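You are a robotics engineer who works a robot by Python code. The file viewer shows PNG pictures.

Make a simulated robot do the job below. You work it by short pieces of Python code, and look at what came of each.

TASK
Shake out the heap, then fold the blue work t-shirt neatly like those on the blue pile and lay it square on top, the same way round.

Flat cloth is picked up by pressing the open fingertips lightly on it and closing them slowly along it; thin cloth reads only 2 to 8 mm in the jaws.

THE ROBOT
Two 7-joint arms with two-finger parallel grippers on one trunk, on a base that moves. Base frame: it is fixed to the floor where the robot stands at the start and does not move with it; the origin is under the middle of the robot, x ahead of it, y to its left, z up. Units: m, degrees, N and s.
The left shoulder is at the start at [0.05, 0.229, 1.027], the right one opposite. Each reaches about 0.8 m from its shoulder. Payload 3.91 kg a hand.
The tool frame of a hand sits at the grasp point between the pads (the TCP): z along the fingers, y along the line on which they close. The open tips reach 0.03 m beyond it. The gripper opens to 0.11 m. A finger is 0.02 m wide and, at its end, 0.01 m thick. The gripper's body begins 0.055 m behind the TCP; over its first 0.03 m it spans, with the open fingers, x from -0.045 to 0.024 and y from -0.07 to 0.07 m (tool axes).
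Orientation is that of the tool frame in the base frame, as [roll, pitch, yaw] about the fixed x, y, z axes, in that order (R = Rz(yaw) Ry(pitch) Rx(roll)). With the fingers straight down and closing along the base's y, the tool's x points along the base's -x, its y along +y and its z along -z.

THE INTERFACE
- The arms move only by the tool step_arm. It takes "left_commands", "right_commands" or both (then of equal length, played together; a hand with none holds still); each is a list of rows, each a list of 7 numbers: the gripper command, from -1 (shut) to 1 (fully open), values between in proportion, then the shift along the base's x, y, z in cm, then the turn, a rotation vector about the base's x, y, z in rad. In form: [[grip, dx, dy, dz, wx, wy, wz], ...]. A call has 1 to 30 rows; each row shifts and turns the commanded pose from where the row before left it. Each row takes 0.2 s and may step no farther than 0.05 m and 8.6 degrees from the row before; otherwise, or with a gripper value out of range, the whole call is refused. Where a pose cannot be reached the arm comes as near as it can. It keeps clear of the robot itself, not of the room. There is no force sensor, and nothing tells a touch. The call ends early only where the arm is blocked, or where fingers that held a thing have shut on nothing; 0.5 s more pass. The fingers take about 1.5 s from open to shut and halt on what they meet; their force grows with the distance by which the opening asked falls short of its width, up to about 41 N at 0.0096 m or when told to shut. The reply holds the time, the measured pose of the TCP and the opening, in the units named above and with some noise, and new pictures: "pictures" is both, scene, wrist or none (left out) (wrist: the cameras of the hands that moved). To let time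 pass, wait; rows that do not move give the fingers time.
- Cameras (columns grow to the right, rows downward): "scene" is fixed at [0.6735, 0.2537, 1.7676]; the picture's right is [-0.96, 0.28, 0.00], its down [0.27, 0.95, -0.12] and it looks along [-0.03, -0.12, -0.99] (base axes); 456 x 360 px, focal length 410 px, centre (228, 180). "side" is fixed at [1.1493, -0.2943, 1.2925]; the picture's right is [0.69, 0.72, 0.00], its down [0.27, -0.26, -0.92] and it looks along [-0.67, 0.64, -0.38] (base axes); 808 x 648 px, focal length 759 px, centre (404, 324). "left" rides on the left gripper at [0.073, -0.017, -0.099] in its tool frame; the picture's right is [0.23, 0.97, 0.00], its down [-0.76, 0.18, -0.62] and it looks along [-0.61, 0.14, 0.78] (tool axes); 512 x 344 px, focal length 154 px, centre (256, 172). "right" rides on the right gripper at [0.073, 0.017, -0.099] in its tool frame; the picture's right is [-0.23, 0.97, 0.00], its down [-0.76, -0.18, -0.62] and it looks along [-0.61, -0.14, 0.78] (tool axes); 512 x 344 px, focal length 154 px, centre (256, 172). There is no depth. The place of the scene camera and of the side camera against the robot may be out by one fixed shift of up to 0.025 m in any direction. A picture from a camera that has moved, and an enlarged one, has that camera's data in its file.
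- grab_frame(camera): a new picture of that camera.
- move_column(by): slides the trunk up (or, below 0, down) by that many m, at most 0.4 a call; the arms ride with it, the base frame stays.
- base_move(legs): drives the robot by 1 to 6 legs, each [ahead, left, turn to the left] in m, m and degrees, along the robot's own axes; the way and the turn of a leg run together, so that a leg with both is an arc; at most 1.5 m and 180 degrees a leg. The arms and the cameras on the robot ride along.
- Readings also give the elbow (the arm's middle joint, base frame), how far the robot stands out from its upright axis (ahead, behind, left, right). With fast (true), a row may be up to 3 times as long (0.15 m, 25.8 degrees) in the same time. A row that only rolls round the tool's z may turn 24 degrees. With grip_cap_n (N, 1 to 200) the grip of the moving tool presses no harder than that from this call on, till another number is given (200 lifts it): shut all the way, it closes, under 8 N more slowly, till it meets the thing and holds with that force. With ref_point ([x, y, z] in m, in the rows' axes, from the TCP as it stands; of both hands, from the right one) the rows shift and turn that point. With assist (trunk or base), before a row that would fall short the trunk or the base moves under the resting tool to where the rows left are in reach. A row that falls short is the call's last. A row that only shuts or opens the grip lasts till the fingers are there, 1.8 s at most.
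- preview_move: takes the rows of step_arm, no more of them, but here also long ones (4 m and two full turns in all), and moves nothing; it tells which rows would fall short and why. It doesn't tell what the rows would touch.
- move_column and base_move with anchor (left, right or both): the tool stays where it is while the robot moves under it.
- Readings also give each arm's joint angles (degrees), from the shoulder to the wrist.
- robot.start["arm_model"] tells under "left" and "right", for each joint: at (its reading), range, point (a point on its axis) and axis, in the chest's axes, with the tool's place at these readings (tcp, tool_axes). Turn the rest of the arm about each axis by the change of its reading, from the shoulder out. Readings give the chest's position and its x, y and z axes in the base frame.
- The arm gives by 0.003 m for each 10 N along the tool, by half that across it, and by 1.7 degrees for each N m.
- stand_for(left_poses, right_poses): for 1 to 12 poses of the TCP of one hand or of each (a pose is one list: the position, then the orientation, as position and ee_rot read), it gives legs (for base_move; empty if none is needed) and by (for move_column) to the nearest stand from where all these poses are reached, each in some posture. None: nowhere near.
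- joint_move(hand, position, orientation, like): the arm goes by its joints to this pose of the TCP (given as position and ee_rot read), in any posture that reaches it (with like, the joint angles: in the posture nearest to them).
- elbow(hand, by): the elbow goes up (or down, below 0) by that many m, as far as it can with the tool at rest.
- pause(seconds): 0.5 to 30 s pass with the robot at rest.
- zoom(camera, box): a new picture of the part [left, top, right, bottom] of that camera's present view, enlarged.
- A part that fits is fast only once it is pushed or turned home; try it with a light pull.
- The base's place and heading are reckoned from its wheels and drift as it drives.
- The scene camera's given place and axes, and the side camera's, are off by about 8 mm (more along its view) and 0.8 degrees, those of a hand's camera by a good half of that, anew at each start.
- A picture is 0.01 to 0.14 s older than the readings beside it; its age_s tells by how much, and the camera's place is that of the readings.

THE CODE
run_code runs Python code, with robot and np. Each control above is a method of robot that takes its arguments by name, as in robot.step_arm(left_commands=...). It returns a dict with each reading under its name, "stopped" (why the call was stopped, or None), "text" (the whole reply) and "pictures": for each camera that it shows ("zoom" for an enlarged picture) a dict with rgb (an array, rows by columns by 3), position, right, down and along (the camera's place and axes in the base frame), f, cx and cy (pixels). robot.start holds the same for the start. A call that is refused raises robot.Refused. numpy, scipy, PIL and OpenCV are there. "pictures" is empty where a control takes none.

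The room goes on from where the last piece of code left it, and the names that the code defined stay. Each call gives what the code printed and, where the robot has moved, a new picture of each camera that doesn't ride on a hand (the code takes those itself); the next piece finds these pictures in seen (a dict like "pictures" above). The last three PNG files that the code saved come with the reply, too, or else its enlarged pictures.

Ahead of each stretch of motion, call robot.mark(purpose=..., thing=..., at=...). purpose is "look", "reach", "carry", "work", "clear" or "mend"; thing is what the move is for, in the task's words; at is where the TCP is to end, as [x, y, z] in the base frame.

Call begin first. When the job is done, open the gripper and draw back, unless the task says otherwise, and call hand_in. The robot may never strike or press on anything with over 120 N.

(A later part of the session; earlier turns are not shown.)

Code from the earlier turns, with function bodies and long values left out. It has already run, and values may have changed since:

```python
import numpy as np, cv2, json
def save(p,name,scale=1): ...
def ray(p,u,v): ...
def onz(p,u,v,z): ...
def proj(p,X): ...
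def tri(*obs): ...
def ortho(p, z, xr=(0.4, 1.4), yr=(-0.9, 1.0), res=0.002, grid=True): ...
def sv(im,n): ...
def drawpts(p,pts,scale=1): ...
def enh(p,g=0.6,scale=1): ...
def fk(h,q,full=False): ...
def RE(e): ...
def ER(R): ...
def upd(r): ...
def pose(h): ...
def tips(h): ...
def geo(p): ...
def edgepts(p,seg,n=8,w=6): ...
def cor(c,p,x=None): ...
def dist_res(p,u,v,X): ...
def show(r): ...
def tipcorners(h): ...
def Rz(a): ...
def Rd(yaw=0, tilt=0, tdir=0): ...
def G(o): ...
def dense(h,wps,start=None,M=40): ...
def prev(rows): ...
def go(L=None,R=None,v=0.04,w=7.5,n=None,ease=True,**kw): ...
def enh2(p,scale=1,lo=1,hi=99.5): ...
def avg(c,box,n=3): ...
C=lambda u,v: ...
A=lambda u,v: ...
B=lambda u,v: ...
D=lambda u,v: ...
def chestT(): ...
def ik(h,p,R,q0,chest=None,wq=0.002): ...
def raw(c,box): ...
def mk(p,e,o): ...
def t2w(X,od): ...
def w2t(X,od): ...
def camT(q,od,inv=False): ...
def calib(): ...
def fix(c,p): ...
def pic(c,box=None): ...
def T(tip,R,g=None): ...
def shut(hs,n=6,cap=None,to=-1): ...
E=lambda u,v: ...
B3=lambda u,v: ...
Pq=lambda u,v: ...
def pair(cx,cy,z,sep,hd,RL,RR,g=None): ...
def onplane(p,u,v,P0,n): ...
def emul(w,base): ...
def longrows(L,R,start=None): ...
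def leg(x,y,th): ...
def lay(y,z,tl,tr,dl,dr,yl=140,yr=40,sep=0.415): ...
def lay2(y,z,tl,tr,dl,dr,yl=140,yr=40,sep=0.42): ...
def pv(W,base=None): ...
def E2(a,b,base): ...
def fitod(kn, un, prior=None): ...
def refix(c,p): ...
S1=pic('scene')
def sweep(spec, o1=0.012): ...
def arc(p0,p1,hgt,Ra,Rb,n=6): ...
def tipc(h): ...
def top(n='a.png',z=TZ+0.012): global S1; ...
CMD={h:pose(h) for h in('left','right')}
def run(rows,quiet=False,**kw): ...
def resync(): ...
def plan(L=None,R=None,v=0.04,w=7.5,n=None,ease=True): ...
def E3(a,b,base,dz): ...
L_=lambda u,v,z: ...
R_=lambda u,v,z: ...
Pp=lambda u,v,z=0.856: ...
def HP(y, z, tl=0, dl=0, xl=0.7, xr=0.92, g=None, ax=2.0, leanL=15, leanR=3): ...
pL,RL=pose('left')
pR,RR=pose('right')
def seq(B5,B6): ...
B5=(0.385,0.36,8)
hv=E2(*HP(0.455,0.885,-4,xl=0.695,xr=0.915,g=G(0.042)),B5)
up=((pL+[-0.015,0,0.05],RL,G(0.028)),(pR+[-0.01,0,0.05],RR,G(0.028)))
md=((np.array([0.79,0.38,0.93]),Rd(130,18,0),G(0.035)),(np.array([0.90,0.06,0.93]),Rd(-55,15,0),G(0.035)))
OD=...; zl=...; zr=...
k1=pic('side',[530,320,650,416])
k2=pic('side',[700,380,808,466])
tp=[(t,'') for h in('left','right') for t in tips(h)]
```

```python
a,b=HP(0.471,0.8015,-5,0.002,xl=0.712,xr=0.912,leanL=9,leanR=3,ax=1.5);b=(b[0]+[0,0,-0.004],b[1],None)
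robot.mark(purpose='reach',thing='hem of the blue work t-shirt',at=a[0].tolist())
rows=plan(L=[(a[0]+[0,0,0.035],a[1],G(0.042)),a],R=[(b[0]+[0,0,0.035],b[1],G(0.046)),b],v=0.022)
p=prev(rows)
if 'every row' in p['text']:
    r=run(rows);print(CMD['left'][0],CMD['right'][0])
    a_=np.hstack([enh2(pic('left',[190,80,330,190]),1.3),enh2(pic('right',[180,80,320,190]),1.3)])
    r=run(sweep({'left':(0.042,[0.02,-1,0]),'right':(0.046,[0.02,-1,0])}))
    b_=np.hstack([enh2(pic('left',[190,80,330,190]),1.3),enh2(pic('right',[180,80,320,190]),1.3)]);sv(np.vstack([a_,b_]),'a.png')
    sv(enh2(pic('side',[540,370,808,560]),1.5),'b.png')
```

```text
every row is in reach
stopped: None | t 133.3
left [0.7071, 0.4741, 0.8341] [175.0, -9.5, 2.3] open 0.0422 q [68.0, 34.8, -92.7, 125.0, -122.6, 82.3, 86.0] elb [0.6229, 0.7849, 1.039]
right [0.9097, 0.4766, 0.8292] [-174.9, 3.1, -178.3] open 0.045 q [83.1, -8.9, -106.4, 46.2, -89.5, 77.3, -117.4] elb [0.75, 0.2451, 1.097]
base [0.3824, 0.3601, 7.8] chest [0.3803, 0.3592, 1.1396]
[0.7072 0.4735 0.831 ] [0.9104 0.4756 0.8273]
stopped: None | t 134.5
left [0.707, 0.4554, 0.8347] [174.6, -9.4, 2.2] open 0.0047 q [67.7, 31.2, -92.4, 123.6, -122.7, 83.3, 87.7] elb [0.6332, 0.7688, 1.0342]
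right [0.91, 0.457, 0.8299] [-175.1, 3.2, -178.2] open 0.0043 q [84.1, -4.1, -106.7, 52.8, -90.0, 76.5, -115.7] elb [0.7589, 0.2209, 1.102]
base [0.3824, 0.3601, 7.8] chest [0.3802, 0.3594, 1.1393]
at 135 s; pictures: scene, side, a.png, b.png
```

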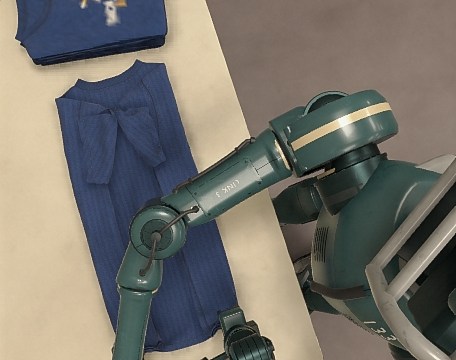

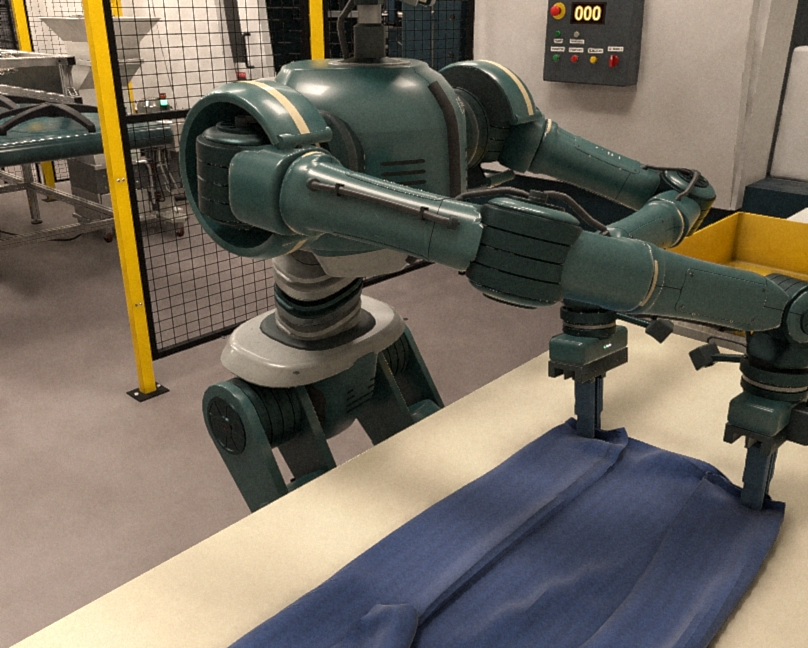

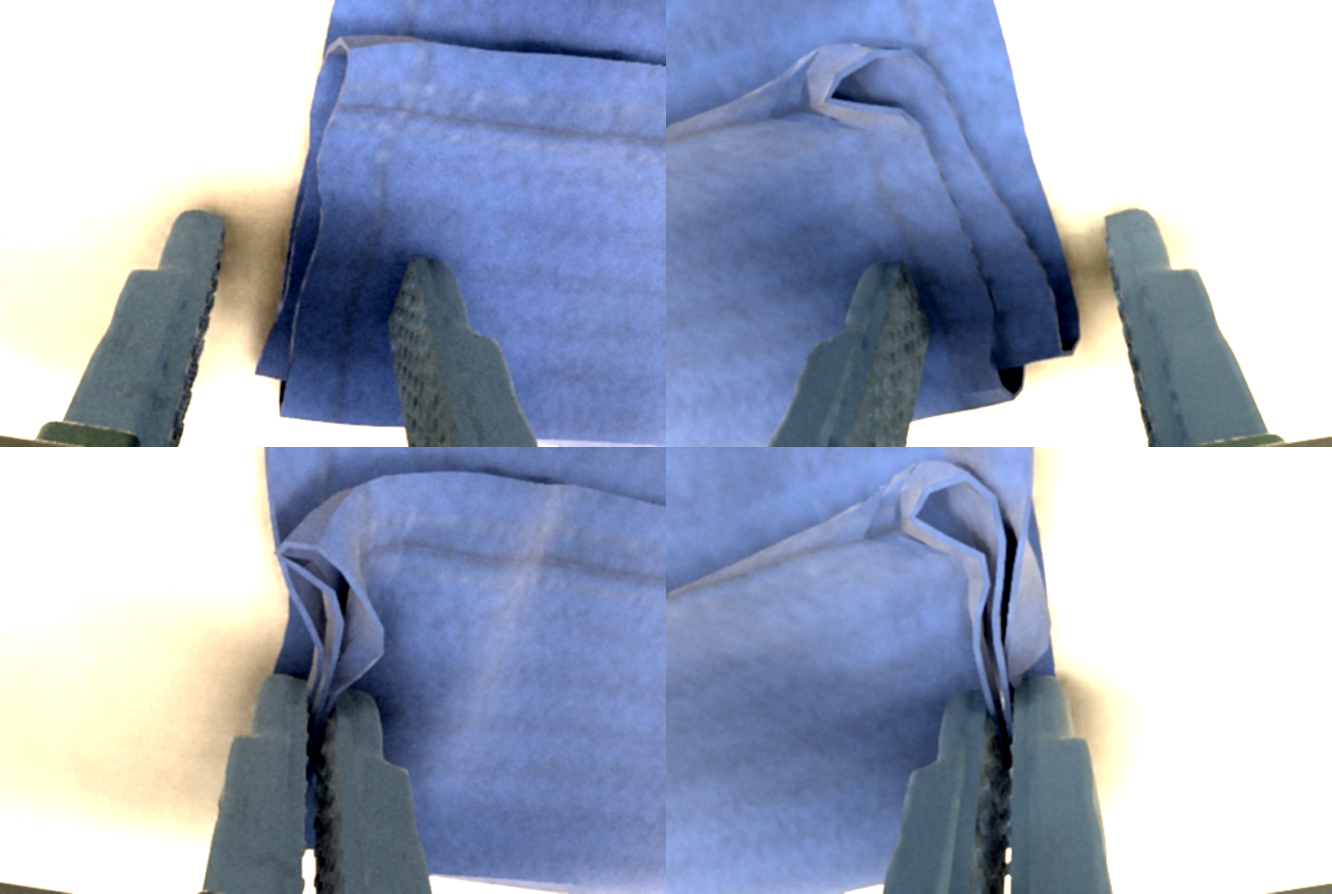

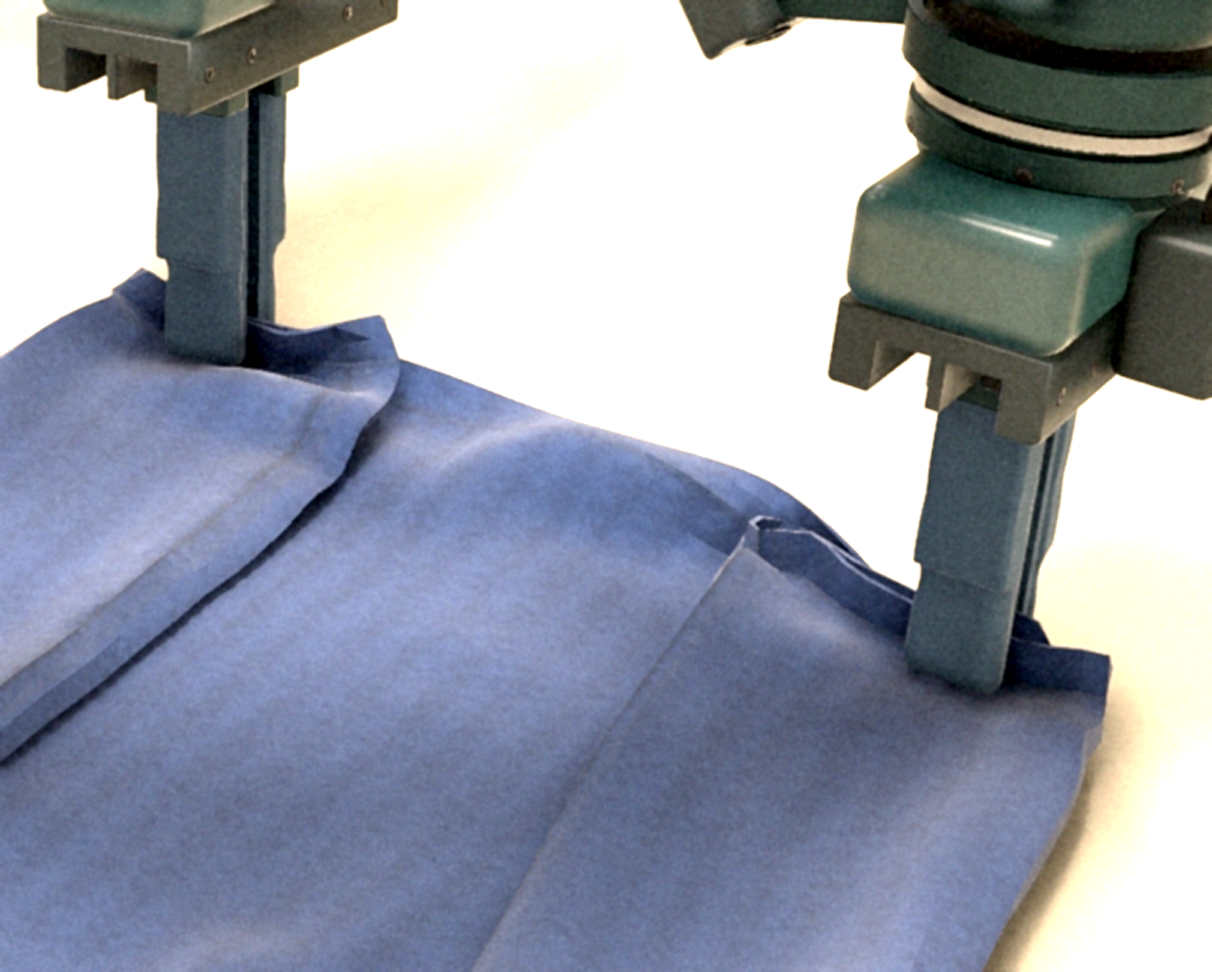

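```python
def HQ(y,z,tl,dl=0.002,dx=0,ax=2.0,**k): return HP(y,z,tl,dl,xl=0.7115+dx,xr=0.9125+dx,leanL=9,leanR=3,ax=ax,**k)
W=[HQ(0.462,0.82,-5,ax=1.5),HQ(0.492,0.835,-5,dx=-0.001),HQ(0.468,0.92,-2,dx=0),HQ(0.425,0.985,0,dx=0.002),HQ(0.377,1.025,2,dl=0.005,dx=0.004)]
robot.mark(purpose='work',thing='blue work t-shirt: fold the hem up to the shoulders',at=W[-1][0][0].tolist())
rows=plan(L=[w[0] for w in W],R=[w[1] for w in W],v=0.025);p=prev(rows)
if 'every row' in p['text']:
    r=run(rows);top();sv(enh2(pic('side',[300,200,808,648]),1.5),'b.png')
```

```text
every row is in reach
stopped: None | t 138.3
left [0.7116, 0.3759, 1.0549] [-178.0, -9.0, 1.6] open 0.004 q [101.7, 9.9, -80.4, 112.0, -83.7, 99.3, 96.9] elb [0.6948, 0.6659, 1.2051]
right [0.9149, 0.3812, 1.0548] [178.0, 3.0, -178.1] open 0.0043 q [104.5, 16.1, -93.0, 73.3, -78.7, 91.9, -117.0] elb [0.762, 0.112, 1.2139]
base [0.3824, 0.3601, 7.8] chest [0.3813, 0.3593, 1.1389]
at 139 s; pictures: scene, side, a.png, b.png
```

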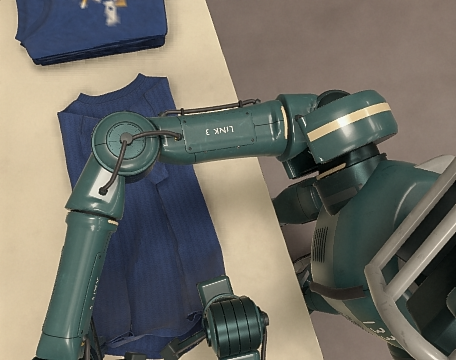

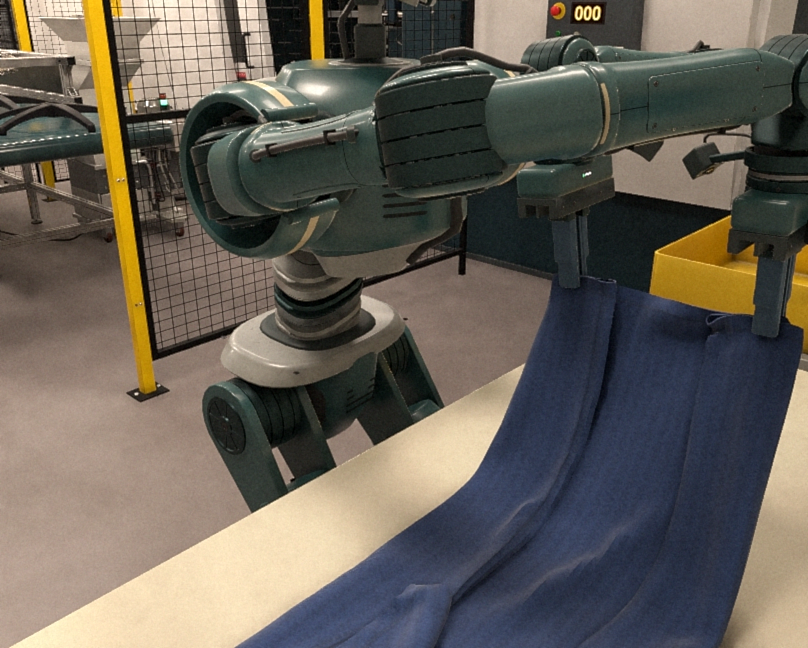

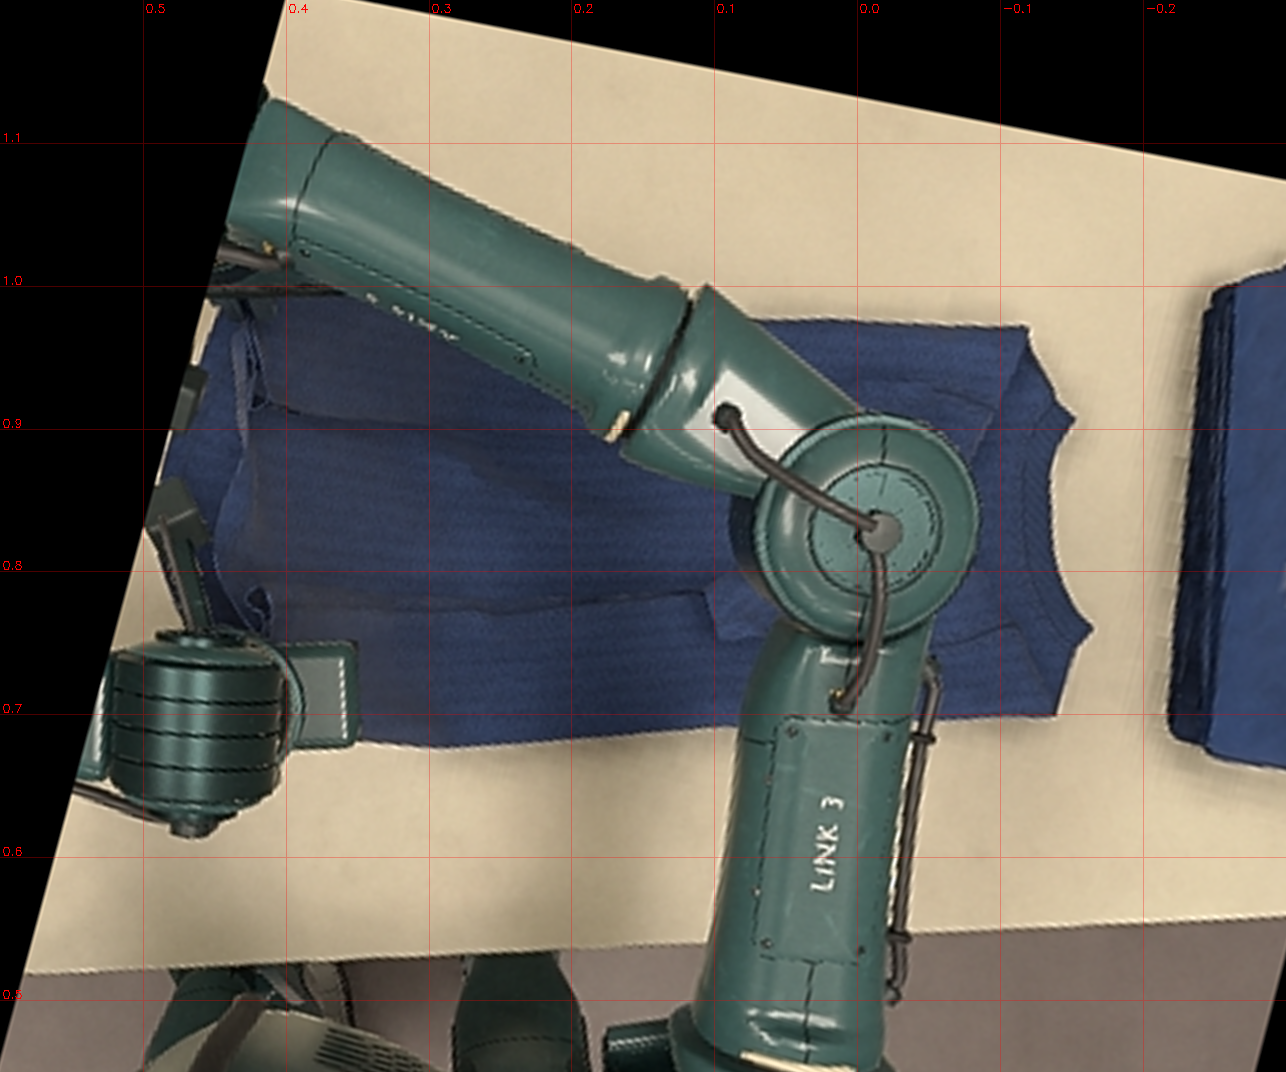

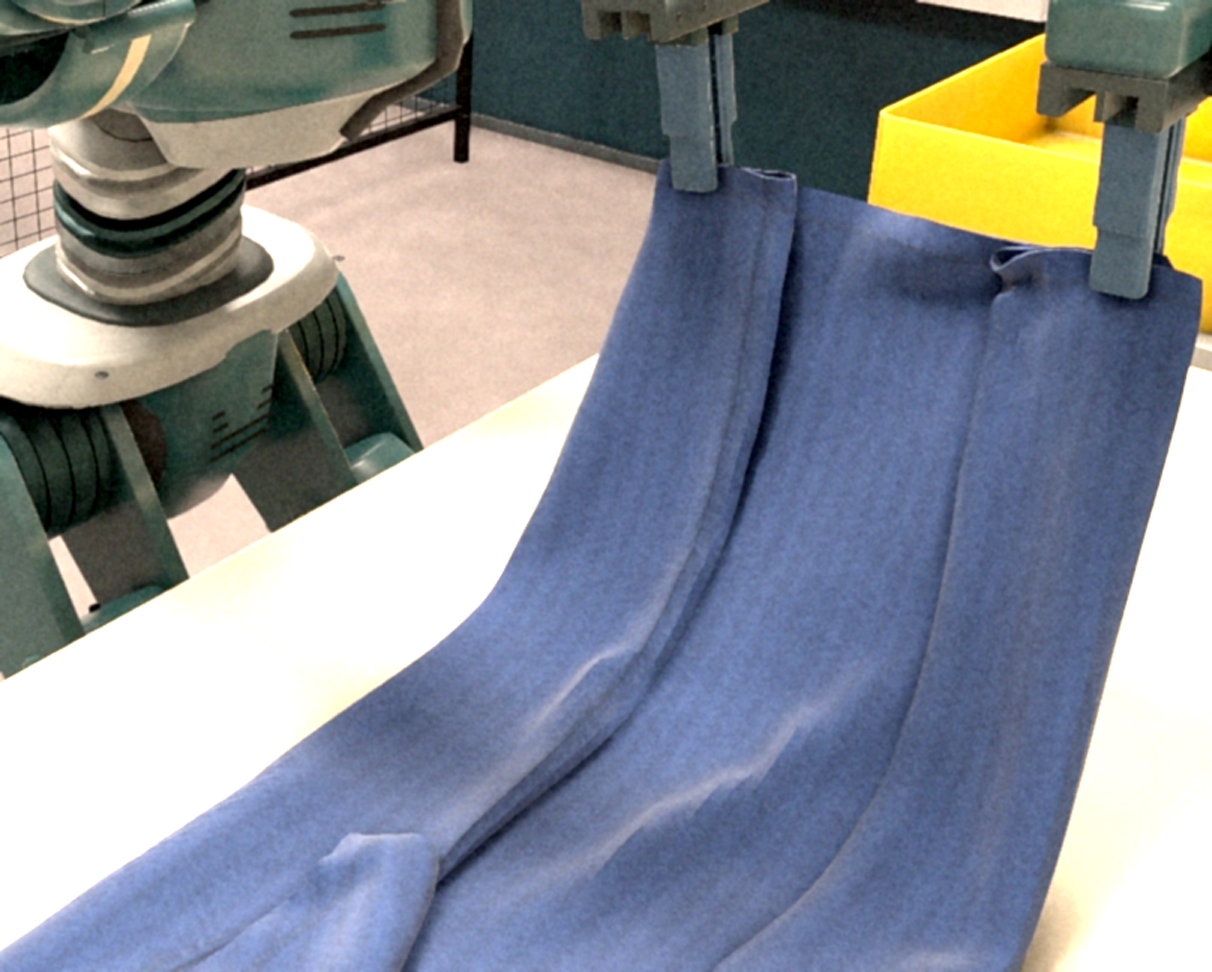

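```python
robot.mark(purpose='work',thing='blue work t-shirt: fold the hem up to the shoulders',at=[0.726,0.025,1.055])
r=upd(robot.base_move(legs=[leg(0.3824+0.014,0.3601-0.35,7.8)]));show(r);resync();EP=5;OD=np.vstack([OD,OD[-1]])
top();zl=pic('left');zr=pic('right');sv(np.vstack([enh2(zl,2),enh2(zr,2)]),'c.png')
```

```text
stopped: None | t 142.3
left [0.7281, 0.0256, 1.0549] [-178.0, -9.1, 2.0] open 0.004 q [101.7, 9.8, -80.4, 111.9, -83.7, 99.3, 96.8] elb [0.709, 0.316, 1.205]
right [0.9311, 0.0328, 1.0547] [178.0, 3.0, -177.7] open 0.0043 q [104.5, 16.1, -93.0, 73.3, -78.7, 91.8, -117.0] elb [0.7801, -0.2381, 1.2138]
base [0.3981, 0.0053, 8.3] chest [0.3981, 0.0068, 1.1391]
at 143 s; pictures: scene, side, a.png, c.png
```

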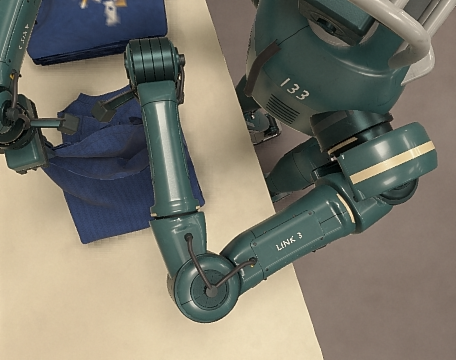

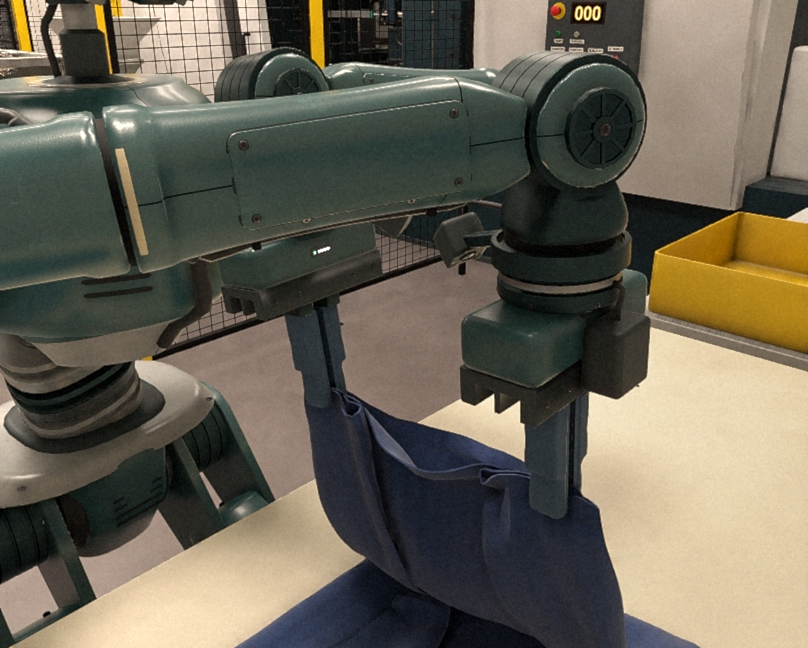

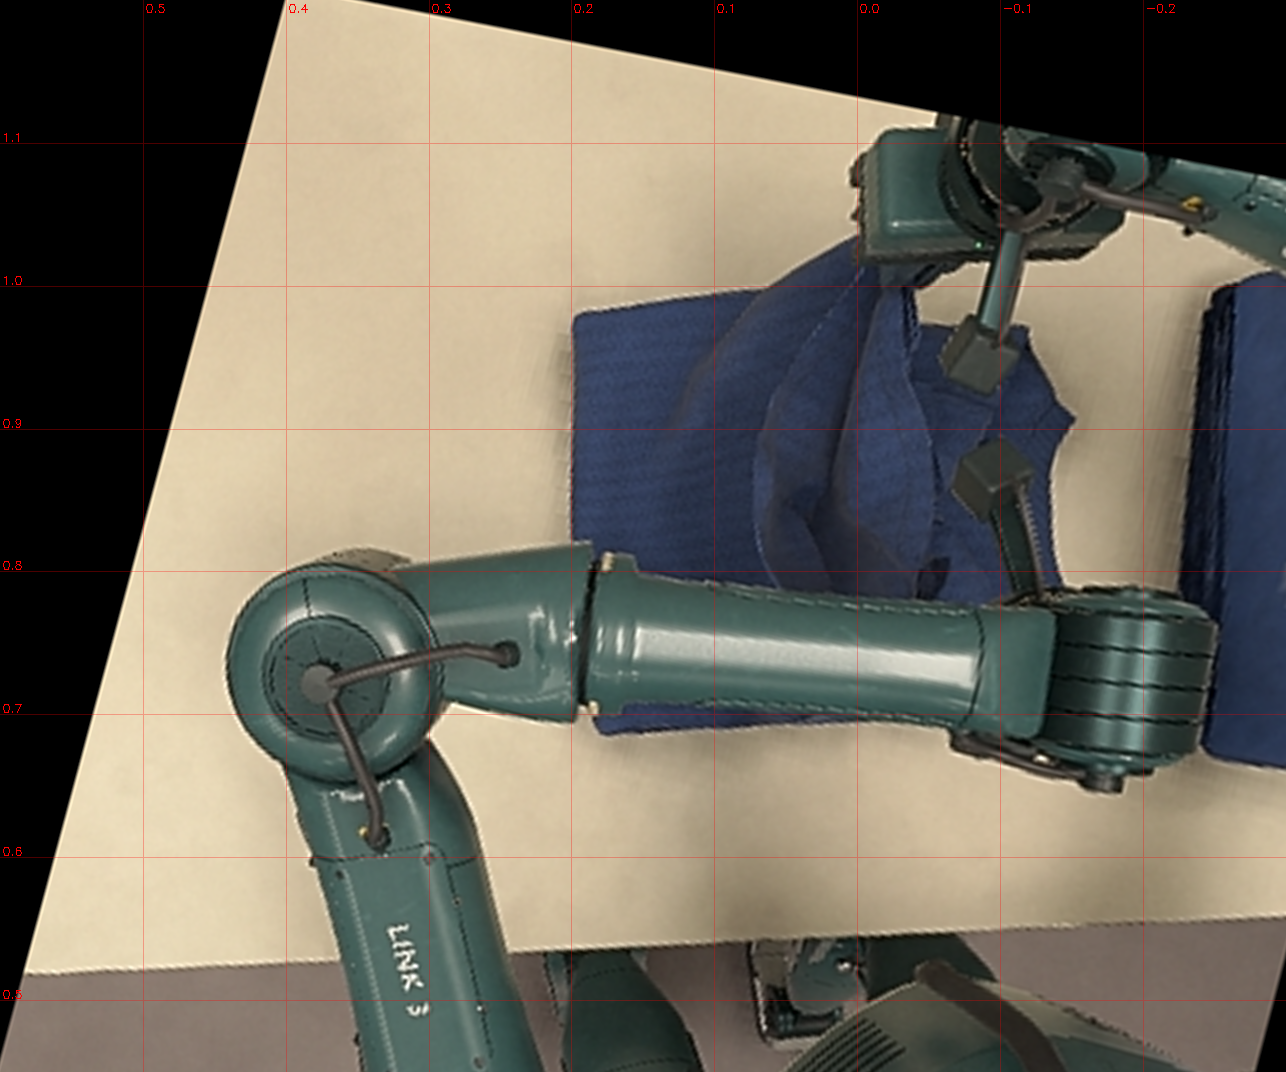

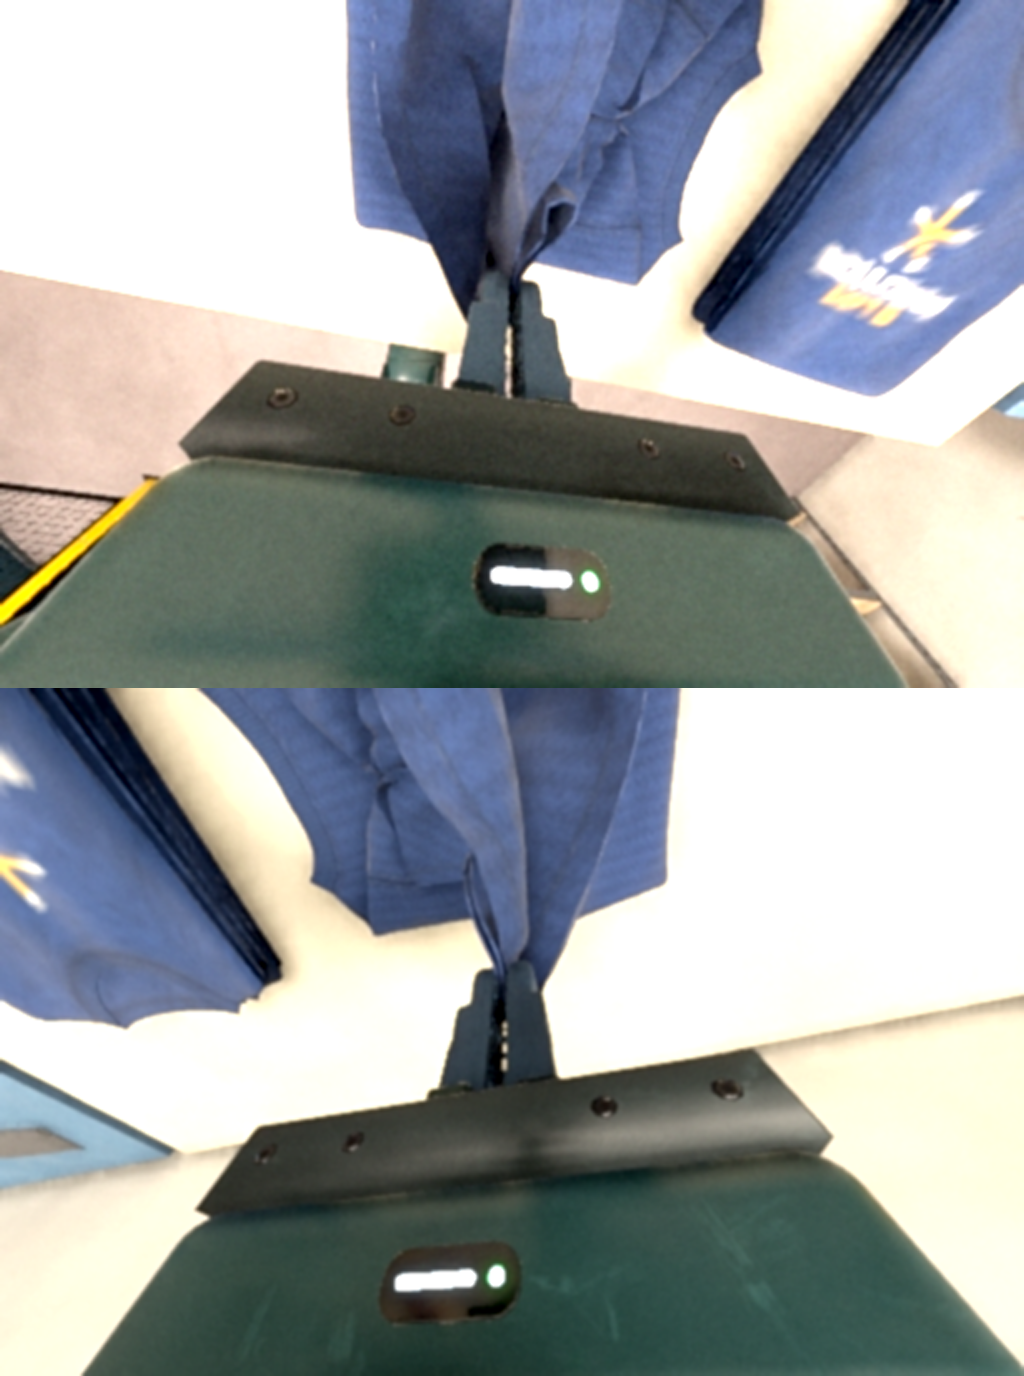

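```python
zl=pic('left');zr=pic('right');ZL5,ZR5=zl,zr
sc=pic('scene',[0,0,200,158]);sv(enh2(sc,2.6),'a.png')
zl3=pic('left',[290,0,512,210]);zr3=pic('right',[0,0,222,190]);sv(enh2(zl3,2.6),'b.png');sv(enh2(zr3,2.6),'c.png')
for z in(0.805,0.815):
    print(z,'near corner',onz(zl,637/2,283/2,z),'collar',onz(zl,682/2,240/2,z),onz(zl,762/2,70/2,z),onz(zr,312/2,193/2,z),'far corner',onz(zr,375/2,245/2,z))
    print('   fold',onz(zl,357/2,224/2,z),onz(zr,666/2,194/2,z))
```

```text
0.805 near corner [ 0.7113 -0.1382  0.805 ] collar [ 0.7705 -0.1645  0.805 ] [ 0.9207 -0.1566  0.805 ] [ 0.9072 -0.1573  0.805 ] far corner [ 0.9711 -0.1214  0.805 ]
   fold [0.6913 0.1896 0.805 ] [0.9825 0.2053 0.805 ]
0.815 near corner [ 0.7134 -0.1333  0.815 ] collar [ 0.7709 -0.1588  0.815 ] [ 0.917  -0.1511  0.815 ] [ 0.9057 -0.1515  0.815 ] far corner [ 0.9677 -0.1166  0.815 ]
   fold [0.6939 0.1855 0.815 ] [0.9788 0.2007 0.815 ]
at 143 s; pictures: a.png, b.png, c.png
```

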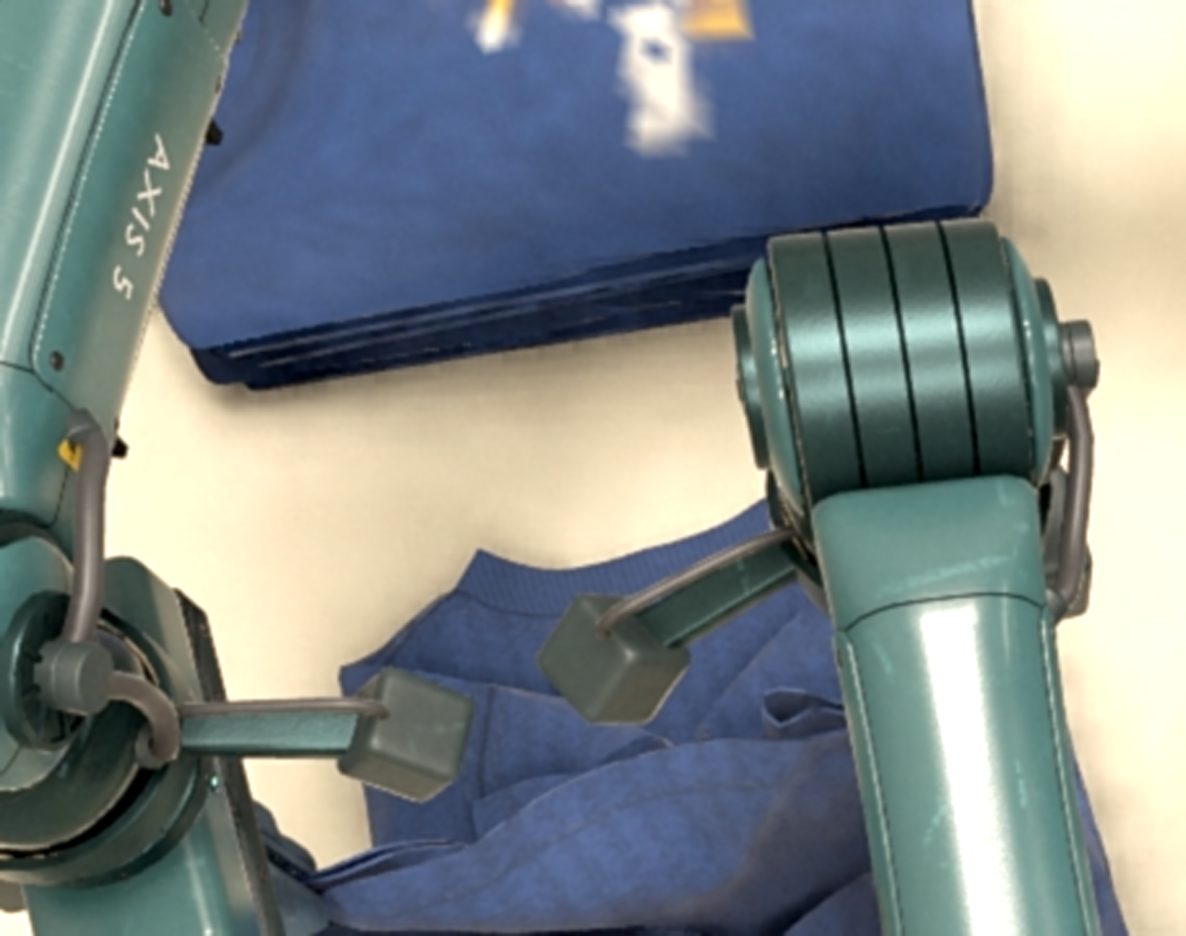

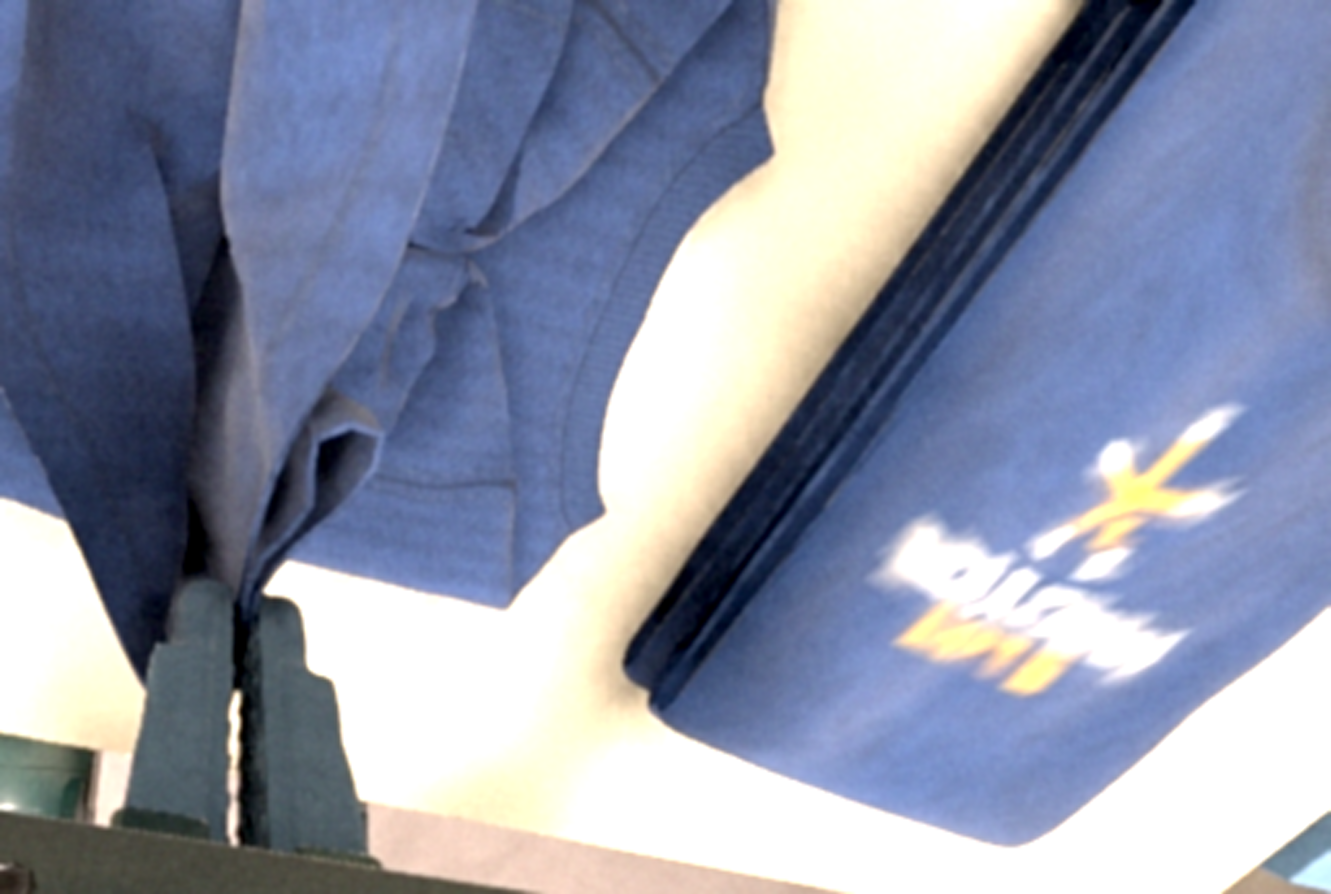

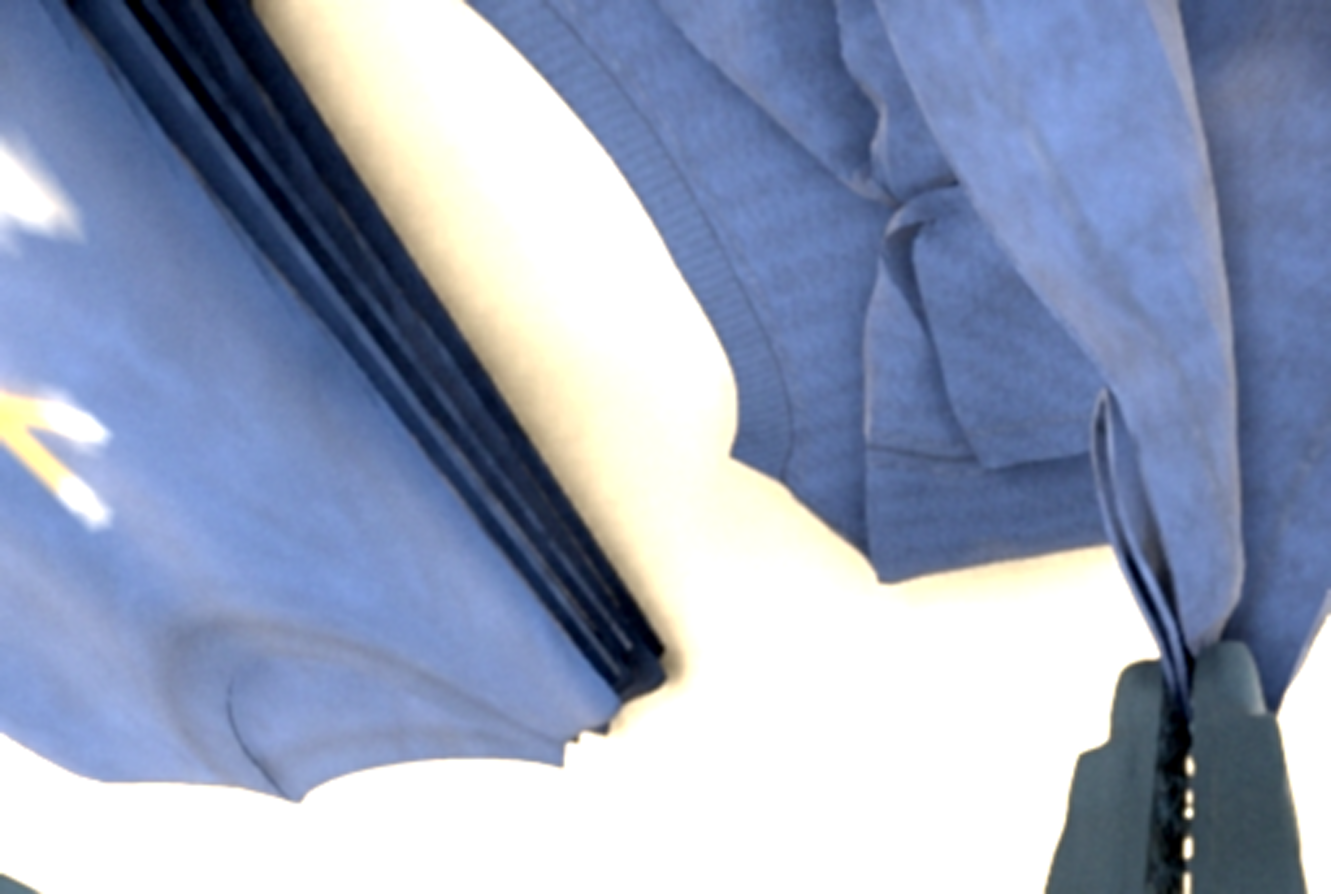

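```python
def HS(y,z,tl,xl,xr,dl,g=None,ax=4.0,leanL=9,leanR=3): return HP(y,z,tl,dl,xl=xl,xr=xr,leanL=leanL,leanR=leanR,ax=ax,g=g)
W=[HS(-0.035,0.965,4,0.736,0.939,0.011,ax=3),HS(-0.082,0.885,6,0.739,0.944,0.016)]
robot.mark(purpose='work',thing='blue work t-shirt: fold the hem up to the shoulders',at=[0.736,-0.113,0.855])
rows=plan(L=[w[0] for w in W],R=[w[1] for w in W],v=0.025);p=prev(rows)
if 'every row' in p['text']:
    r=run(rows);top();zl=pic('left');zr=pic('right');sv(np.vstack([enh2(zl,2),enh2(zr,2)]),'c.png')
```

```text
every row is in reach
stopped: None | t 145.4
left [0.734, -0.0854, 0.9146] [-174.0, -9.1, 3.3] open 0.004 q [90.8, -13.6, -97.4, 91.6, -97.2, 90.0, 101.3] elb [0.7218, 0.19, 1.141]
right [0.9422, -0.0694, 0.9152] [174.0, 3.1, -176.2] open 0.0043 q [90.6, 35.0, -97.3, 86.5, -88.2, 76.3, -124.7] elb [0.765, -0.3358, 1.14]
base [0.3982, 0.0051, 8.3] chest [0.398, 0.0064, 1.1391]
at 146 s; pictures: scene, side, a.png, c.png
```

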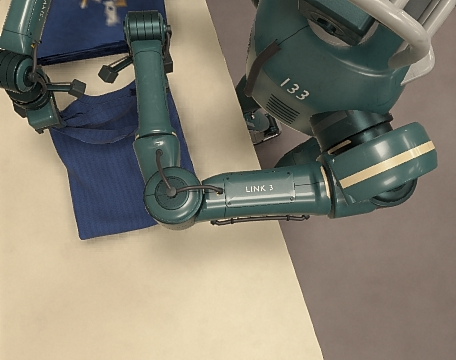

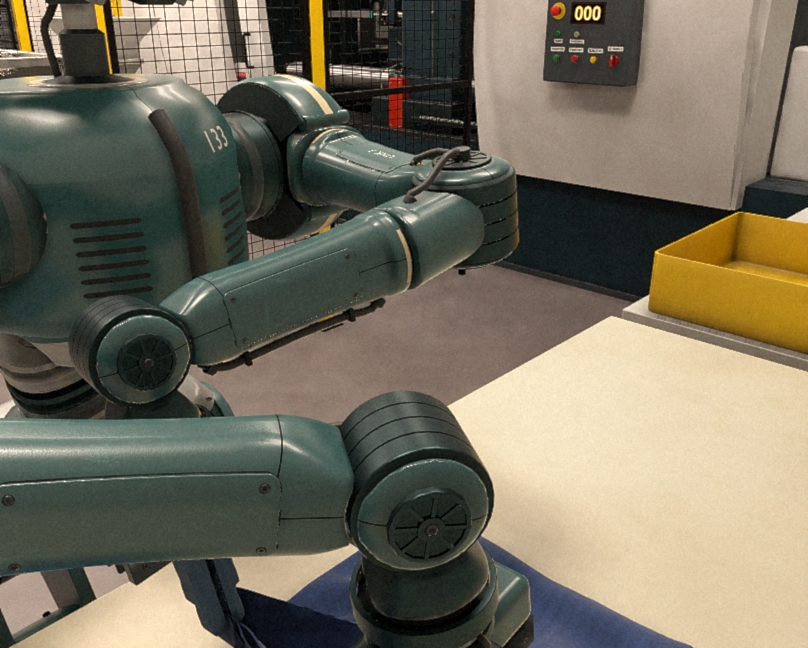

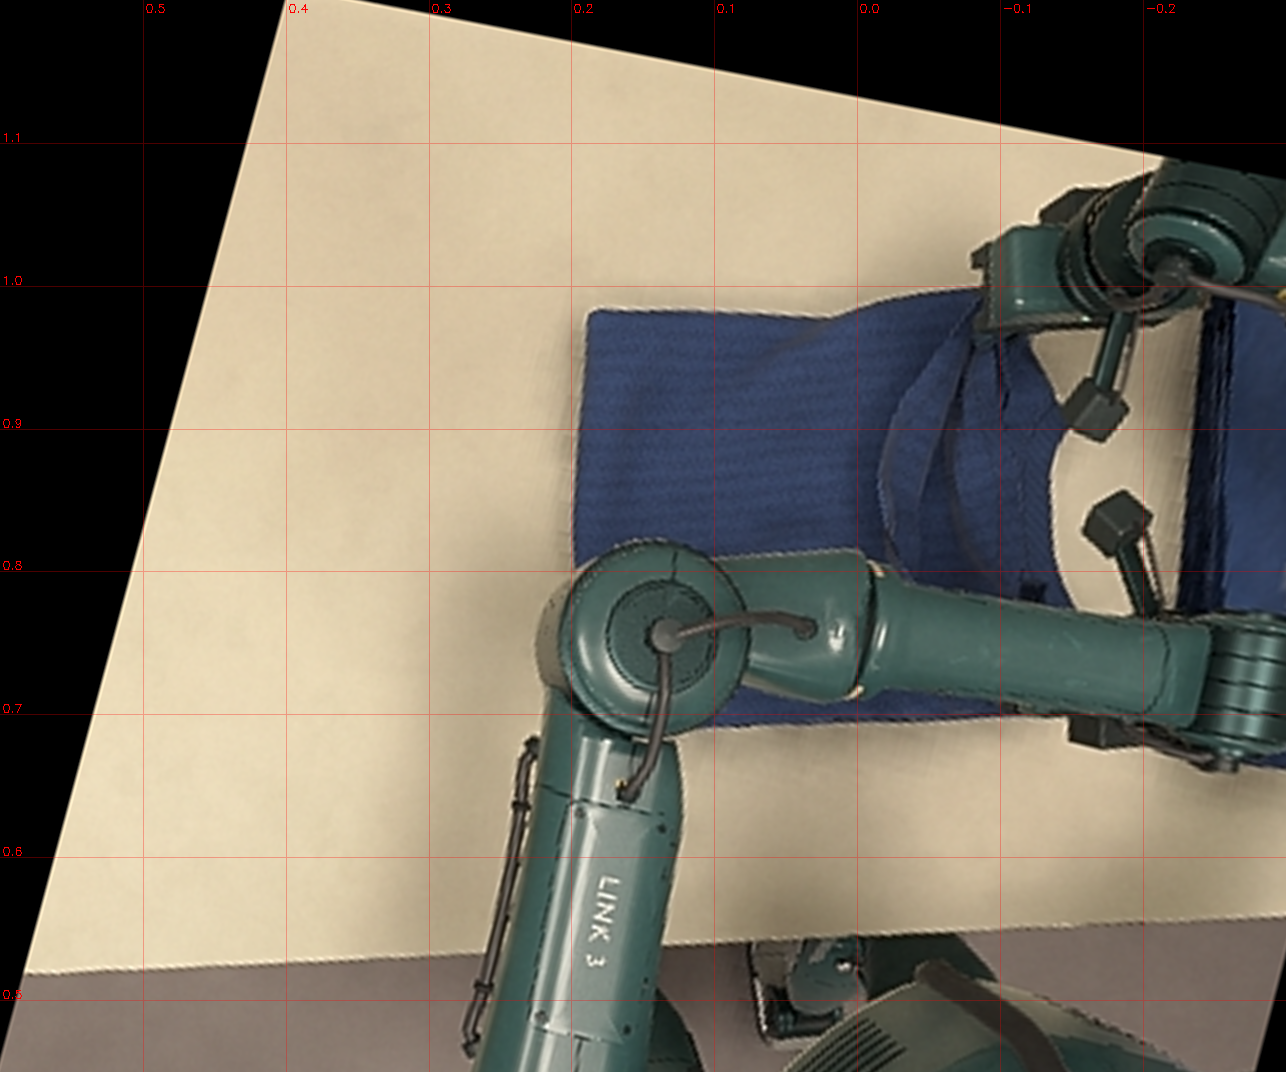

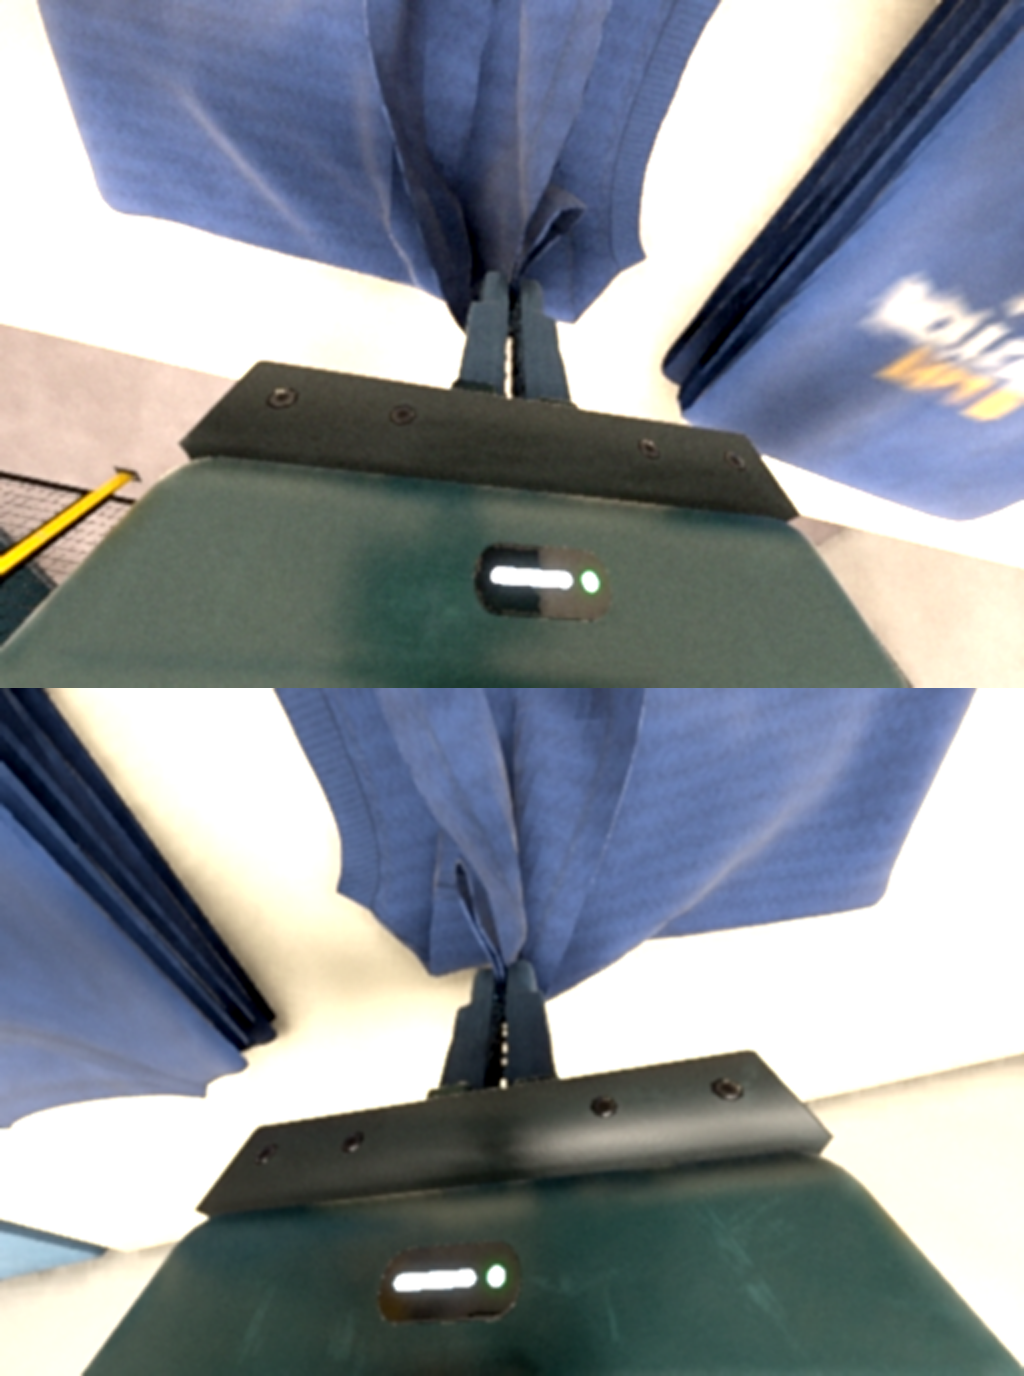

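```python
print('near corner',onz(zl,573/2,323/2,0.812),'collar',onz(zl,645/2,259/2,0.81),'far corner',onz(zr,432/2,287/2,0.812),'collar',onz(zr,338/2,203/2,0.81))
print(tri((zl,573/2,323/2),(ZL5,637/2,283/2)),tri((zr,432/2,287/2),(ZR5,375/2,245/2)))
print('fold',onz(zl,105/2,205/2,0.815),onz(zr,882/2,212/2,0.815))
```

```text
near corner [ 0.7089 -0.136   0.812 ] collar [ 0.7675 -0.1638  0.81  ] far corner [ 0.9702 -0.1185  0.812 ] collar [ 0.9057 -0.1539  0.81  ]
(array([ 0.7127, -0.1331,  0.8181]), [0.0017, 0.0017]) (array([ 0.9685, -0.1176,  0.8141]), [0.0006, 0.0006])
fold [0.6895 0.1951 0.815 ] [0.9818 0.2103 0.815 ]
at 146 s; pictures: none, as the robot has not moved
```

```python
W=[HS(-0.105,0.845,8,0.742,0.941,0.018),HS(-0.112,0.823,9,0.742,0.941,0.018)]
rows=plan(L=[w[0] for w in W],R=[w[1] for w in W],v=0.02);p=prev(rows)
if 'every row' in p['text']:
    r=run(rows)
    a_=np.hstack([enh2(pic('left',[170,50,350,190]),1.3),enh2(pic('right',[160,50,340,190]),1.3)])
    robot.mark(purpose='reach',thing='folded blue work t-shirt: both shoulder corners with the hem',at=[0.735,-0.135,0.835])
    d=np.array([0.07,-1,0])
    rows={h:[[G(0.022),*(d*0.9+[0,0,0.1]),0,0,0],[G(0.036),*(d*0.7+[0,0,0.1]),0,0,0],[G(0.05),*(d*0.7+[0,0,0.1]),0,0,0]] for h in('left','right')}
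    r=run(rows)
    zl=pic('left',[170,50,350,190]);zr=pic('right',[160,50,340,190])
    sv(np.vstack([a_,np.hstack([enh2(zl,1.3),enh2(zr,1.3)])]),'c.png');top()
    sv(np.vstack([enh2(pic('left'),2),enh2(pic('right'),2)]),'b.png')
```

```text
every row is in reach
stopped: None | t 147.2
left [0.7378, -0.1176, 0.8518] [-171.0, -8.6, 2.5] open 0.004 q [84.3, -22.5, -104.6, 78.1, -100.2, 86.8, 97.7] elb [0.709, 0.1438, 1.107]
right [0.9403, -0.0991, 0.8527] [171.1, 2.9, -176.6] open 0.0043 q [84.5, 39.6, -99.9, 86.6, -90.2, 67.5, -128.8] elb [0.752, -0.3591, 1.1122]
base [0.3982, 0.0051, 8.3] chest [0.398, 0.0065, 1.1393]
stopped: None | t 148.4
left [0.7389, -0.133, 0.8541] [-170.9, -8.5, 2.2] open 0.0499 q [67.9, -23.4, -90.5, 74.0, -120.2, 101.7, 90.9] elb [0.689, 0.136, 1.035]
right [0.9417, -0.1222, 0.8556] [171.1, 2.9, -176.6] open 0.0502 q [84.8, 42.9, -99.8, 87.5, -89.5, 67.9, -131.3] elb [0.744, -0.374, 1.1139]
base [0.3982, 0.0051, 8.3] chest [0.398, 0.0063, 1.1388]
at 149 s; pictures: scene, side, c.png, a.png, b.png
```

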